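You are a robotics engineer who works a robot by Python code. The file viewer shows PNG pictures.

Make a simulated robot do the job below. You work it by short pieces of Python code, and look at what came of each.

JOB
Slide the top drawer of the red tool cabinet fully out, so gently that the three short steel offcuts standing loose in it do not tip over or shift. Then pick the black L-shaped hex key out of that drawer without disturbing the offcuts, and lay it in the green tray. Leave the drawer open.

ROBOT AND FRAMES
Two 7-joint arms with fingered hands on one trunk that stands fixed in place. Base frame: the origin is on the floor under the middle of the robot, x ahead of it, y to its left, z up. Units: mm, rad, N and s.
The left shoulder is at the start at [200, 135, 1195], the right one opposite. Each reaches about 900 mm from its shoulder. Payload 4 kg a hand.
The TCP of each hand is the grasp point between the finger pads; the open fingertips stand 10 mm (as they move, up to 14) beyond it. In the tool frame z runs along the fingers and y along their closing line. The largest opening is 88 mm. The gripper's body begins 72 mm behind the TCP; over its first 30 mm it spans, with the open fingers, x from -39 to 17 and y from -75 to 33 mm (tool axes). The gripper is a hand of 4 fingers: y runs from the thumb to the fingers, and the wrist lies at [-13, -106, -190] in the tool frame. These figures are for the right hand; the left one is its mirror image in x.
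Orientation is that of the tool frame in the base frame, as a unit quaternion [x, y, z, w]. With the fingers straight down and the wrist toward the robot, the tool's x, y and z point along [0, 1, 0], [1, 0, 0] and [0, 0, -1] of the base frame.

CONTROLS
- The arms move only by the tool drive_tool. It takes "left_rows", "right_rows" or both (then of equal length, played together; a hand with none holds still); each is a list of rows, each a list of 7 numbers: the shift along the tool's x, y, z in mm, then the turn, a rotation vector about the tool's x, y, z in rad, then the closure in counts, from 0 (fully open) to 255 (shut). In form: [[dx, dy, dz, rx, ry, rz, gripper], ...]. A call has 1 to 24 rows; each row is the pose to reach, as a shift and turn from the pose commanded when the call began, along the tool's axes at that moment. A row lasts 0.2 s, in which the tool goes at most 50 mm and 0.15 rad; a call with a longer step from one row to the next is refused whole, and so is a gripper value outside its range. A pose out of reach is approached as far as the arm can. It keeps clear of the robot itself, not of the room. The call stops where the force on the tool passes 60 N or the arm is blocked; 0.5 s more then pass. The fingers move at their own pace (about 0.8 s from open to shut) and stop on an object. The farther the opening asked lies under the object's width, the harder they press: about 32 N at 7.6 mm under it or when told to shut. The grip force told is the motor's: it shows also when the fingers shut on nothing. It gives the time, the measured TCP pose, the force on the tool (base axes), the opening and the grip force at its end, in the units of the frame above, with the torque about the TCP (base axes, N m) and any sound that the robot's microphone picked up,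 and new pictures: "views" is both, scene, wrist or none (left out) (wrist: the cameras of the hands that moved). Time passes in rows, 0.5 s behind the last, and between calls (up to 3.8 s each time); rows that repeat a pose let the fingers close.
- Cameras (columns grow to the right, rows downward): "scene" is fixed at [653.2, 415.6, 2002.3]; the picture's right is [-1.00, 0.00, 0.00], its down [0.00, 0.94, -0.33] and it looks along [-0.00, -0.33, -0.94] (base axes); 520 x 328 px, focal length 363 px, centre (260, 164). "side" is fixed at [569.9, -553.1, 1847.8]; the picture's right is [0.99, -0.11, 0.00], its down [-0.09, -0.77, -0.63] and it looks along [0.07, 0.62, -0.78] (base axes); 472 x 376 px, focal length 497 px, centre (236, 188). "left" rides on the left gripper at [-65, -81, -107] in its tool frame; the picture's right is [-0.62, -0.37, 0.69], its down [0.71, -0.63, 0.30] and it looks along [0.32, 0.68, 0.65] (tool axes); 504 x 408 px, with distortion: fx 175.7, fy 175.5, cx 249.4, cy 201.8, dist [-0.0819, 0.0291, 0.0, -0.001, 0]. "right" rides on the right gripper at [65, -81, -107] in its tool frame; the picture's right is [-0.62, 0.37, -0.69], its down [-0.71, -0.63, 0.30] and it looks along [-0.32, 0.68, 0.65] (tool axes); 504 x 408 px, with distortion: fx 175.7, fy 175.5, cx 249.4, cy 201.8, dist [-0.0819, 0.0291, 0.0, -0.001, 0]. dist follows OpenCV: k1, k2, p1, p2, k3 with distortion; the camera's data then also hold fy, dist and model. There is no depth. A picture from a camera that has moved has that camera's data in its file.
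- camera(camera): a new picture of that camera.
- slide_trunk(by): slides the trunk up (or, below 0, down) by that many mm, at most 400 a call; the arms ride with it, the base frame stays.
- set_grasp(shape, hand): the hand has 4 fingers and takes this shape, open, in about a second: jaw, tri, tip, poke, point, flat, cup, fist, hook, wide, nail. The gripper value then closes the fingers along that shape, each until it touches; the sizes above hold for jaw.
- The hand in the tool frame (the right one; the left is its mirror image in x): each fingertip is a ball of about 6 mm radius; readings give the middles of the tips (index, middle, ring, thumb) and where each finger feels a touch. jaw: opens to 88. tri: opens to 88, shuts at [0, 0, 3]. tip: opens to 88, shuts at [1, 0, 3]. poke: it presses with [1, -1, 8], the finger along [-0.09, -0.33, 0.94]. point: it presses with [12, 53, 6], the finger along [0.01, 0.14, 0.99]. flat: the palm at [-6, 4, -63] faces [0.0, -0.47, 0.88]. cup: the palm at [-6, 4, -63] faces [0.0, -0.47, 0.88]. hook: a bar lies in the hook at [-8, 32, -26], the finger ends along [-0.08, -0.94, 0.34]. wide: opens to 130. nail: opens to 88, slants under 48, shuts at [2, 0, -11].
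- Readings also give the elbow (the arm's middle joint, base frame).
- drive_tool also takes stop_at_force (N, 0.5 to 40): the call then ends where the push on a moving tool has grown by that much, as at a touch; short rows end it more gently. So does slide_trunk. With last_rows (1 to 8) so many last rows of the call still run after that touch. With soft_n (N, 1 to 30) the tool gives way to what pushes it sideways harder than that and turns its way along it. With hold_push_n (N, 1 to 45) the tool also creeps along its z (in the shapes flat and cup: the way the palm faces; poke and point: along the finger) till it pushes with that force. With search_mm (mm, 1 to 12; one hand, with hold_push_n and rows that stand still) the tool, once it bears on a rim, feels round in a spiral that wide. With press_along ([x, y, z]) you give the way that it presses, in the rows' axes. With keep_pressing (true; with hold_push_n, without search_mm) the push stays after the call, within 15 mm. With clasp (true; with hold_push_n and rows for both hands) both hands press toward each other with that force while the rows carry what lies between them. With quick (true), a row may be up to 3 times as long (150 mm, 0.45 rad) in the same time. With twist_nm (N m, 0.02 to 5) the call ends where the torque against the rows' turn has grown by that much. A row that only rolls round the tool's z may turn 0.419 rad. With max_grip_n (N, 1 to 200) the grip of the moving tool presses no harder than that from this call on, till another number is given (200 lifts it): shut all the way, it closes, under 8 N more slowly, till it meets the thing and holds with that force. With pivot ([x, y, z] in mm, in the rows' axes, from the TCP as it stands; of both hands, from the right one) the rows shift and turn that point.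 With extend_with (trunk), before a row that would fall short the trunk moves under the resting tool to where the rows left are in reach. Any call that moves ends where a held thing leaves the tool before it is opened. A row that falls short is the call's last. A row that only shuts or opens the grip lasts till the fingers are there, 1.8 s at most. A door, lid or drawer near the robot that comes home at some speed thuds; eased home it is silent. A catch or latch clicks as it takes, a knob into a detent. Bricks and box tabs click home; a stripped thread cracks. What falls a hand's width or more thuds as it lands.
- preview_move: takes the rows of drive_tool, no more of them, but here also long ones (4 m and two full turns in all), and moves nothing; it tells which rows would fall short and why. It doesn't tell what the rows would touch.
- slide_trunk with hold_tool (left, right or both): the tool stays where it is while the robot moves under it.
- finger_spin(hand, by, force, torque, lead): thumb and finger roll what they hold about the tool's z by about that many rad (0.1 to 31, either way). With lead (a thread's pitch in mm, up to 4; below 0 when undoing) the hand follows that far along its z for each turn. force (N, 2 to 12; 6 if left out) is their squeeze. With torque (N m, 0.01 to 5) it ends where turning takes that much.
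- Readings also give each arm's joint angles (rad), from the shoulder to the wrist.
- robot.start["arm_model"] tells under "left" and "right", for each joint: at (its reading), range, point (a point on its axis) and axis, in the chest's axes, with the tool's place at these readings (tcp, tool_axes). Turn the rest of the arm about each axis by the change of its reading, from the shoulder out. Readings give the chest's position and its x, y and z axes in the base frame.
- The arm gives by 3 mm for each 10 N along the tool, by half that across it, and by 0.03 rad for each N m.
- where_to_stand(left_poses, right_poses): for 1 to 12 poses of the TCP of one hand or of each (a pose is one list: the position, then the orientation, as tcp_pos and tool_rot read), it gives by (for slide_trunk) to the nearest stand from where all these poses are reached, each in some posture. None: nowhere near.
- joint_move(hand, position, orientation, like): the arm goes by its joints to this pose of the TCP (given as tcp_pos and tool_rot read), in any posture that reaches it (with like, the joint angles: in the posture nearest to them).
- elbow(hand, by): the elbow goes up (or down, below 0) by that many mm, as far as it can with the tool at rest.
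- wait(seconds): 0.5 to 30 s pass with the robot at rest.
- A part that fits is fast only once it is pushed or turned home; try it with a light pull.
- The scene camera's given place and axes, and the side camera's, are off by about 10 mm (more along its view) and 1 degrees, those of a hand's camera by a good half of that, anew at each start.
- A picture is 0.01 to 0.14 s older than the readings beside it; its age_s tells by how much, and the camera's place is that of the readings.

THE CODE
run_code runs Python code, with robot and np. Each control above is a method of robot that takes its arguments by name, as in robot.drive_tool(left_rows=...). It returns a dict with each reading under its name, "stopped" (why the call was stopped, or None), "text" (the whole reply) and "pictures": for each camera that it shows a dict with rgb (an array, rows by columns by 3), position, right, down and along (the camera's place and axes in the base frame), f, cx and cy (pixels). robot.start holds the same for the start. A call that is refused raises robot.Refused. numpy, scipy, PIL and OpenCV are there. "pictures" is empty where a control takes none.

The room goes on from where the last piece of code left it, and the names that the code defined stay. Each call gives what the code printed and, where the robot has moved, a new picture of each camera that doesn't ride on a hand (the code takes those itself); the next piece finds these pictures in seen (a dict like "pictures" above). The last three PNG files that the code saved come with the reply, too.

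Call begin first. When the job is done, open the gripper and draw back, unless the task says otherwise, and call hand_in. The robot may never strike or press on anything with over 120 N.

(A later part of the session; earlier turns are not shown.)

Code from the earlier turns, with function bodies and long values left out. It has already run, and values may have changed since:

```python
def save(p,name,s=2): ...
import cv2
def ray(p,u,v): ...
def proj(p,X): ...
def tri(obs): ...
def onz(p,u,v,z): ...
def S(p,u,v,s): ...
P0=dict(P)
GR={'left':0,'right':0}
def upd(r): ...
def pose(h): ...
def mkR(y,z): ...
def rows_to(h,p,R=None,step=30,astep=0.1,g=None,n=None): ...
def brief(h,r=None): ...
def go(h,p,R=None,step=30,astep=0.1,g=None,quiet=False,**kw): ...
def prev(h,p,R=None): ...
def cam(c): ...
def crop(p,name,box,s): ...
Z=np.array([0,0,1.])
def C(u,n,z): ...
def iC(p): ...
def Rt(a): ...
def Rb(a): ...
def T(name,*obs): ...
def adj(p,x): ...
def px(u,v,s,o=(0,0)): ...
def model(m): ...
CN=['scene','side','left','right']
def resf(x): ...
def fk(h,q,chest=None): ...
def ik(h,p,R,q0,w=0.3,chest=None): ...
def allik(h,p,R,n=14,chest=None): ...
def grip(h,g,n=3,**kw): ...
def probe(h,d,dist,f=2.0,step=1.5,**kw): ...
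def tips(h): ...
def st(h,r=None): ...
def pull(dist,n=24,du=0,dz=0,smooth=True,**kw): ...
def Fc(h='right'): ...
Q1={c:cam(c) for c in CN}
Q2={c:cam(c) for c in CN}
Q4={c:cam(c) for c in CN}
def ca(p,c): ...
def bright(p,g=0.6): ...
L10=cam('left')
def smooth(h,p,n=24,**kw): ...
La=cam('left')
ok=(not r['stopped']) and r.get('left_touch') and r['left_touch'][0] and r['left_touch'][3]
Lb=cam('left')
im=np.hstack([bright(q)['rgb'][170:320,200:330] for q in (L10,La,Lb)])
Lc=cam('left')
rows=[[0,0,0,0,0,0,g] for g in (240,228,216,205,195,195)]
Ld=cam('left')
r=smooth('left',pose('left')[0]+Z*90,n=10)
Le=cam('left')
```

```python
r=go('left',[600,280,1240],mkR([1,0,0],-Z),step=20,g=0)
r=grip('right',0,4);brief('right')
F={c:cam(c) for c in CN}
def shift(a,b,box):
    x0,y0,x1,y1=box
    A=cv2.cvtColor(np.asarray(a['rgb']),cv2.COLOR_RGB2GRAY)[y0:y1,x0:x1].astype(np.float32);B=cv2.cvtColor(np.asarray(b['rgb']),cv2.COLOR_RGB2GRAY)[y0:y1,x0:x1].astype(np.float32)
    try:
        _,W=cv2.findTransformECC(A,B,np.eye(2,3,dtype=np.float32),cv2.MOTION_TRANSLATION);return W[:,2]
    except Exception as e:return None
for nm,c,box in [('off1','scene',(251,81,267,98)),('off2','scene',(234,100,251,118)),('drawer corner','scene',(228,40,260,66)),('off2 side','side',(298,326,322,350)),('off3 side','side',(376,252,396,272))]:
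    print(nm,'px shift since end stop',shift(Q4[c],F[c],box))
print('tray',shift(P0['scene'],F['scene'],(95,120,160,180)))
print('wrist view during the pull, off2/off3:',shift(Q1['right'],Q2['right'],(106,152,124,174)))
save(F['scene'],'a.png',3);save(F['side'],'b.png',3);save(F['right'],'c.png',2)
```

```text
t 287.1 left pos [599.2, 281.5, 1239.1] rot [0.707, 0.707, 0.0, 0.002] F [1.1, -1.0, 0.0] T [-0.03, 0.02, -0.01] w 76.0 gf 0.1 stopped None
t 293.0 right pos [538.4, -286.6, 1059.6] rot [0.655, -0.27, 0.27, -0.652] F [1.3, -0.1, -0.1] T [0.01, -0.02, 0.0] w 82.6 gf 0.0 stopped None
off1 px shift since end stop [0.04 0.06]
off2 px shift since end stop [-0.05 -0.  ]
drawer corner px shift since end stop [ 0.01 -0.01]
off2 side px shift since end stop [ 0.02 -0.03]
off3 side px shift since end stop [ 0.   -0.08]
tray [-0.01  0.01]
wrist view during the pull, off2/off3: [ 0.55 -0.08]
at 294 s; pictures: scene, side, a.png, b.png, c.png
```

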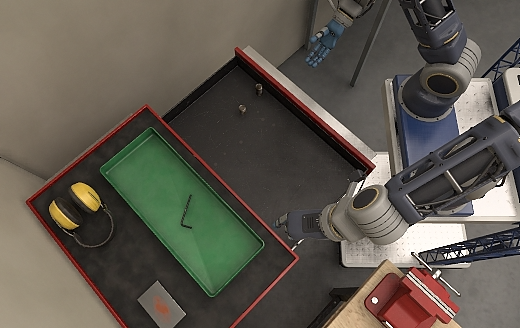

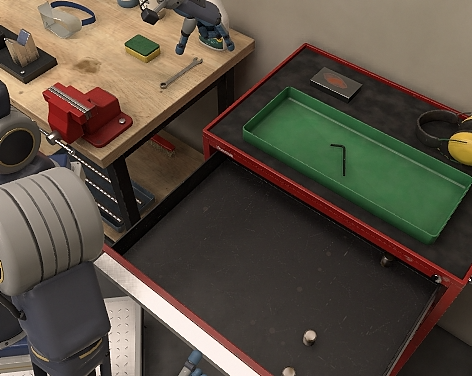

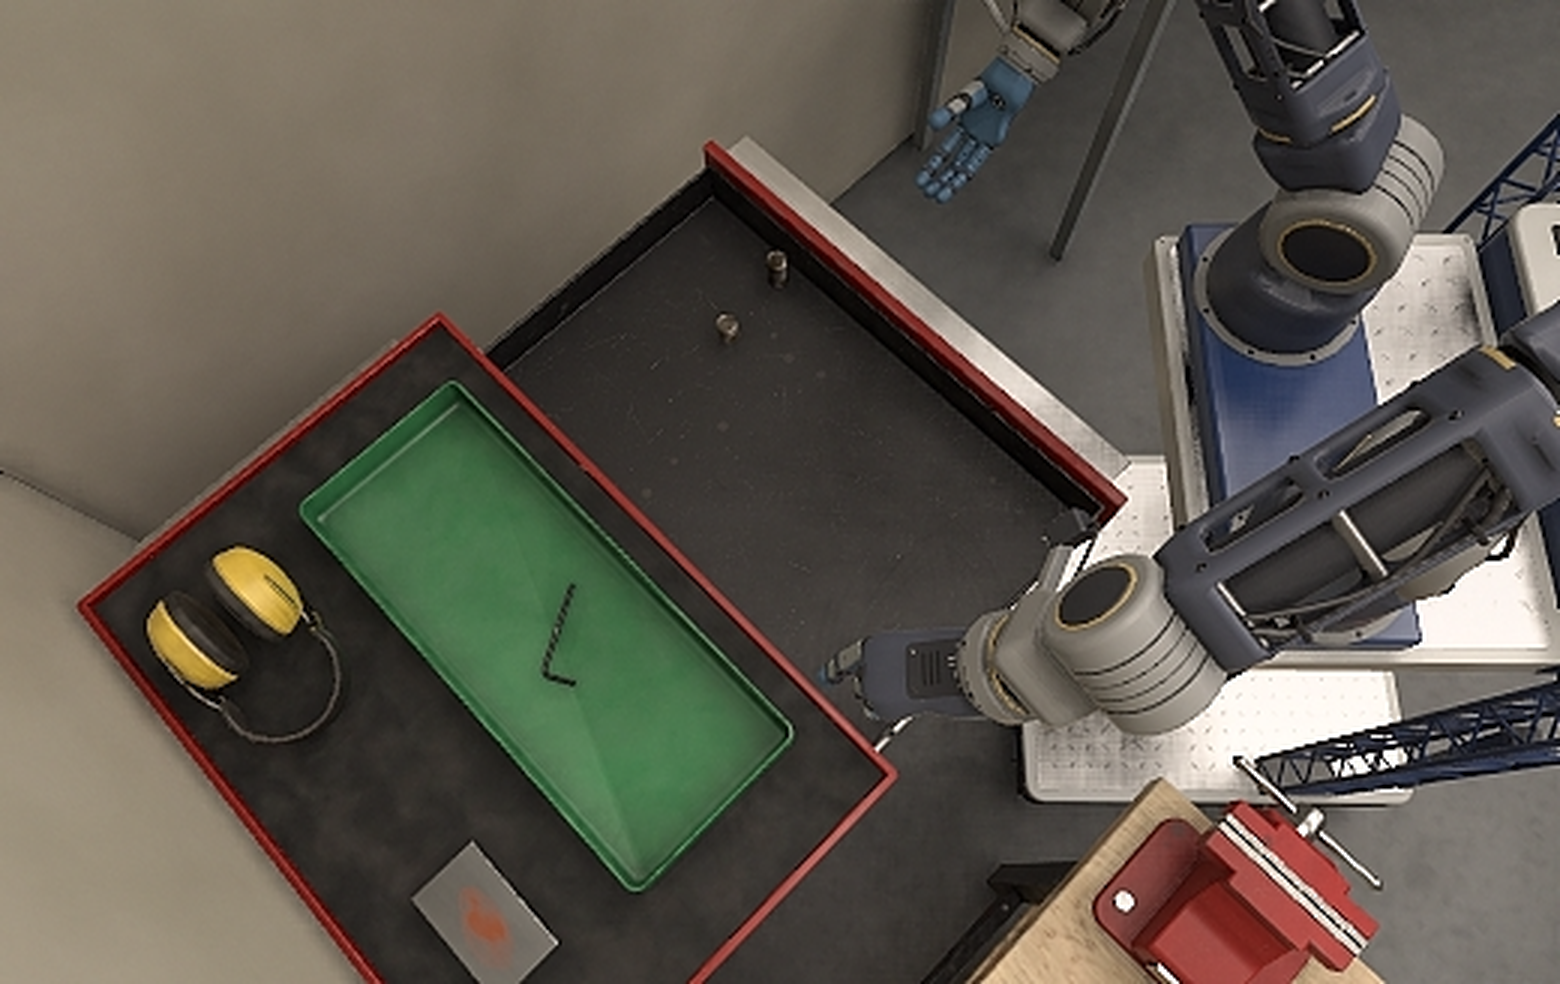

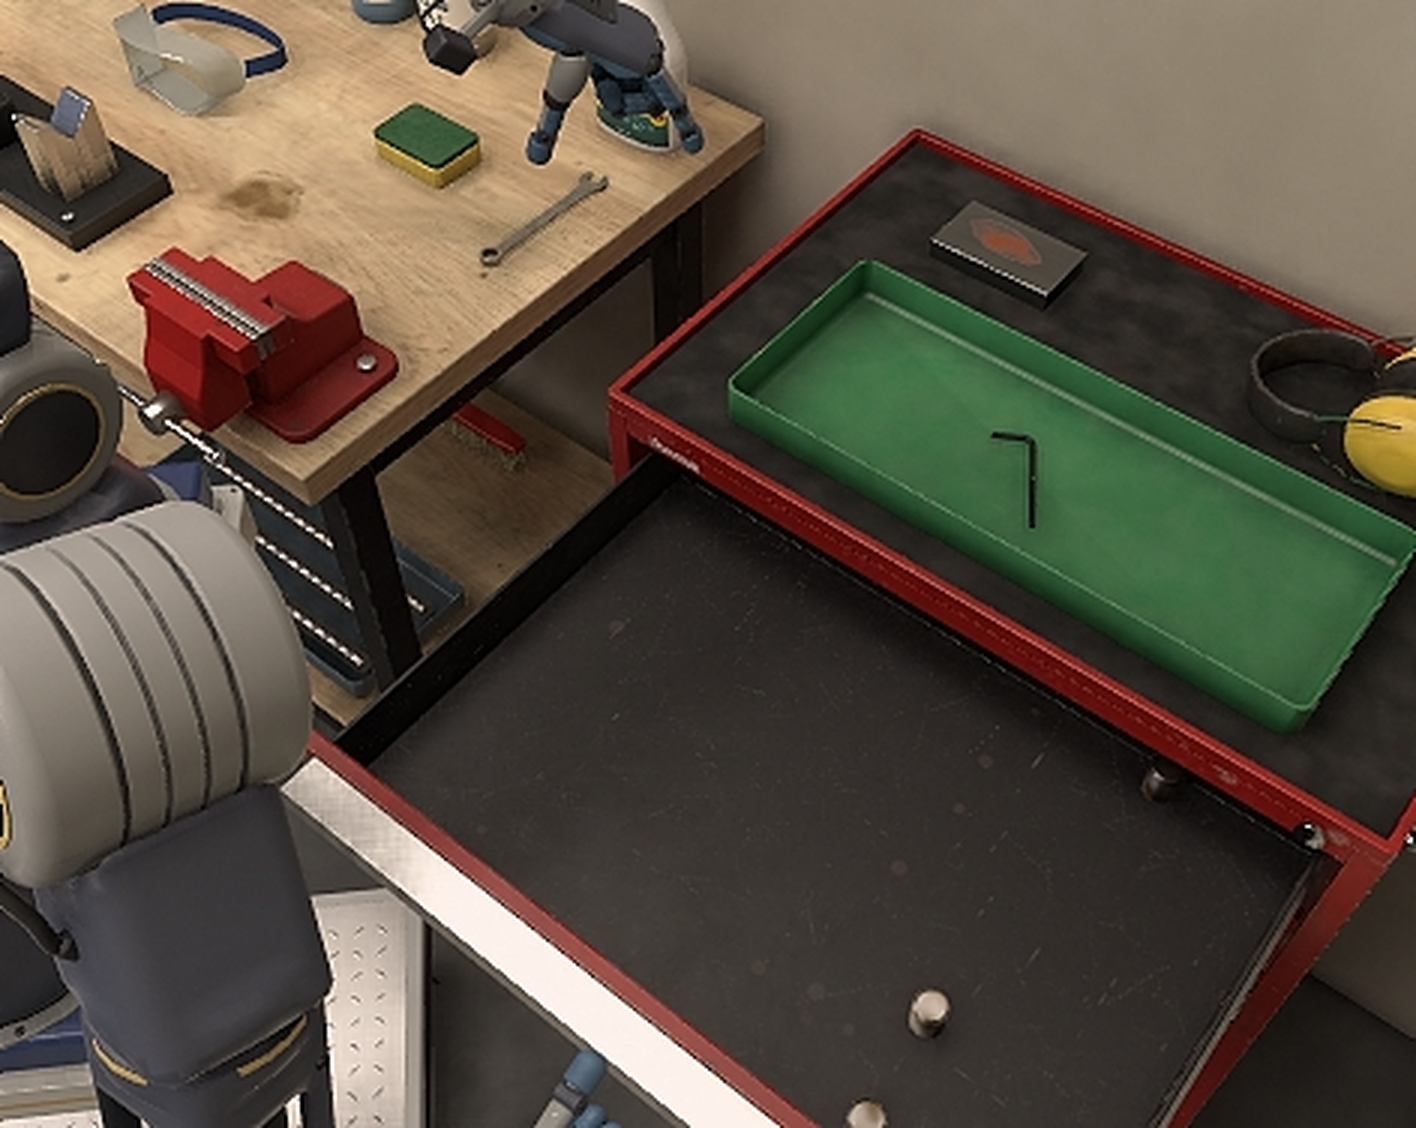

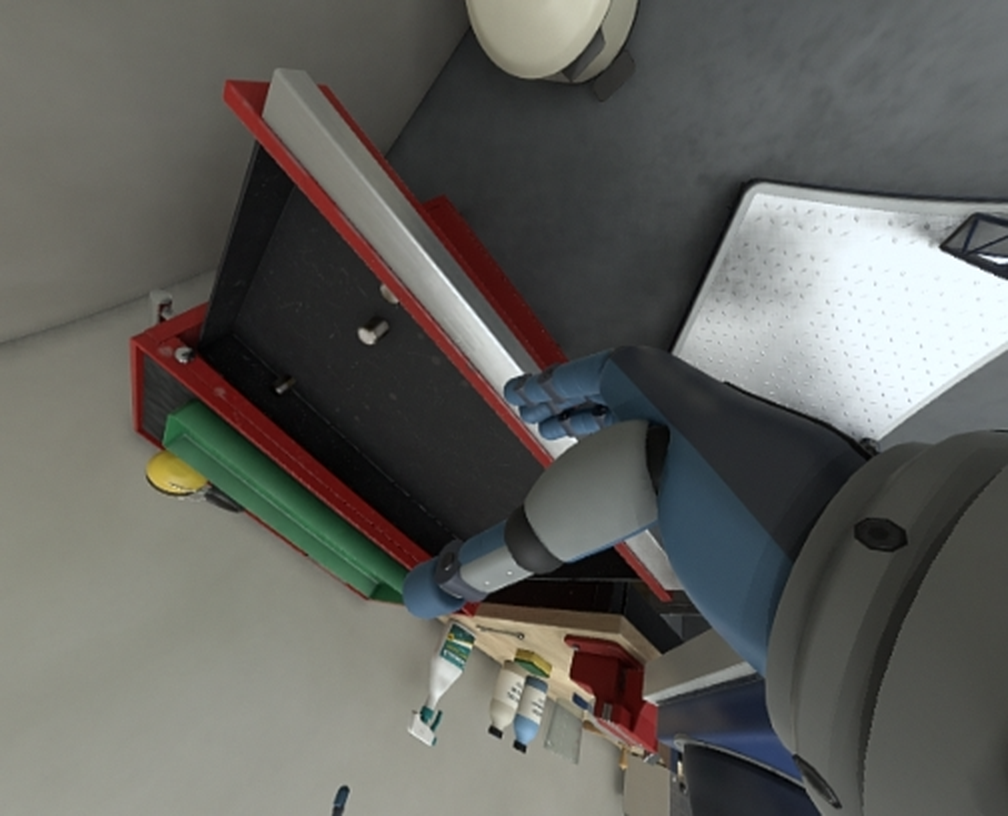

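Request:
hand_in()

```text
Handed in.
```

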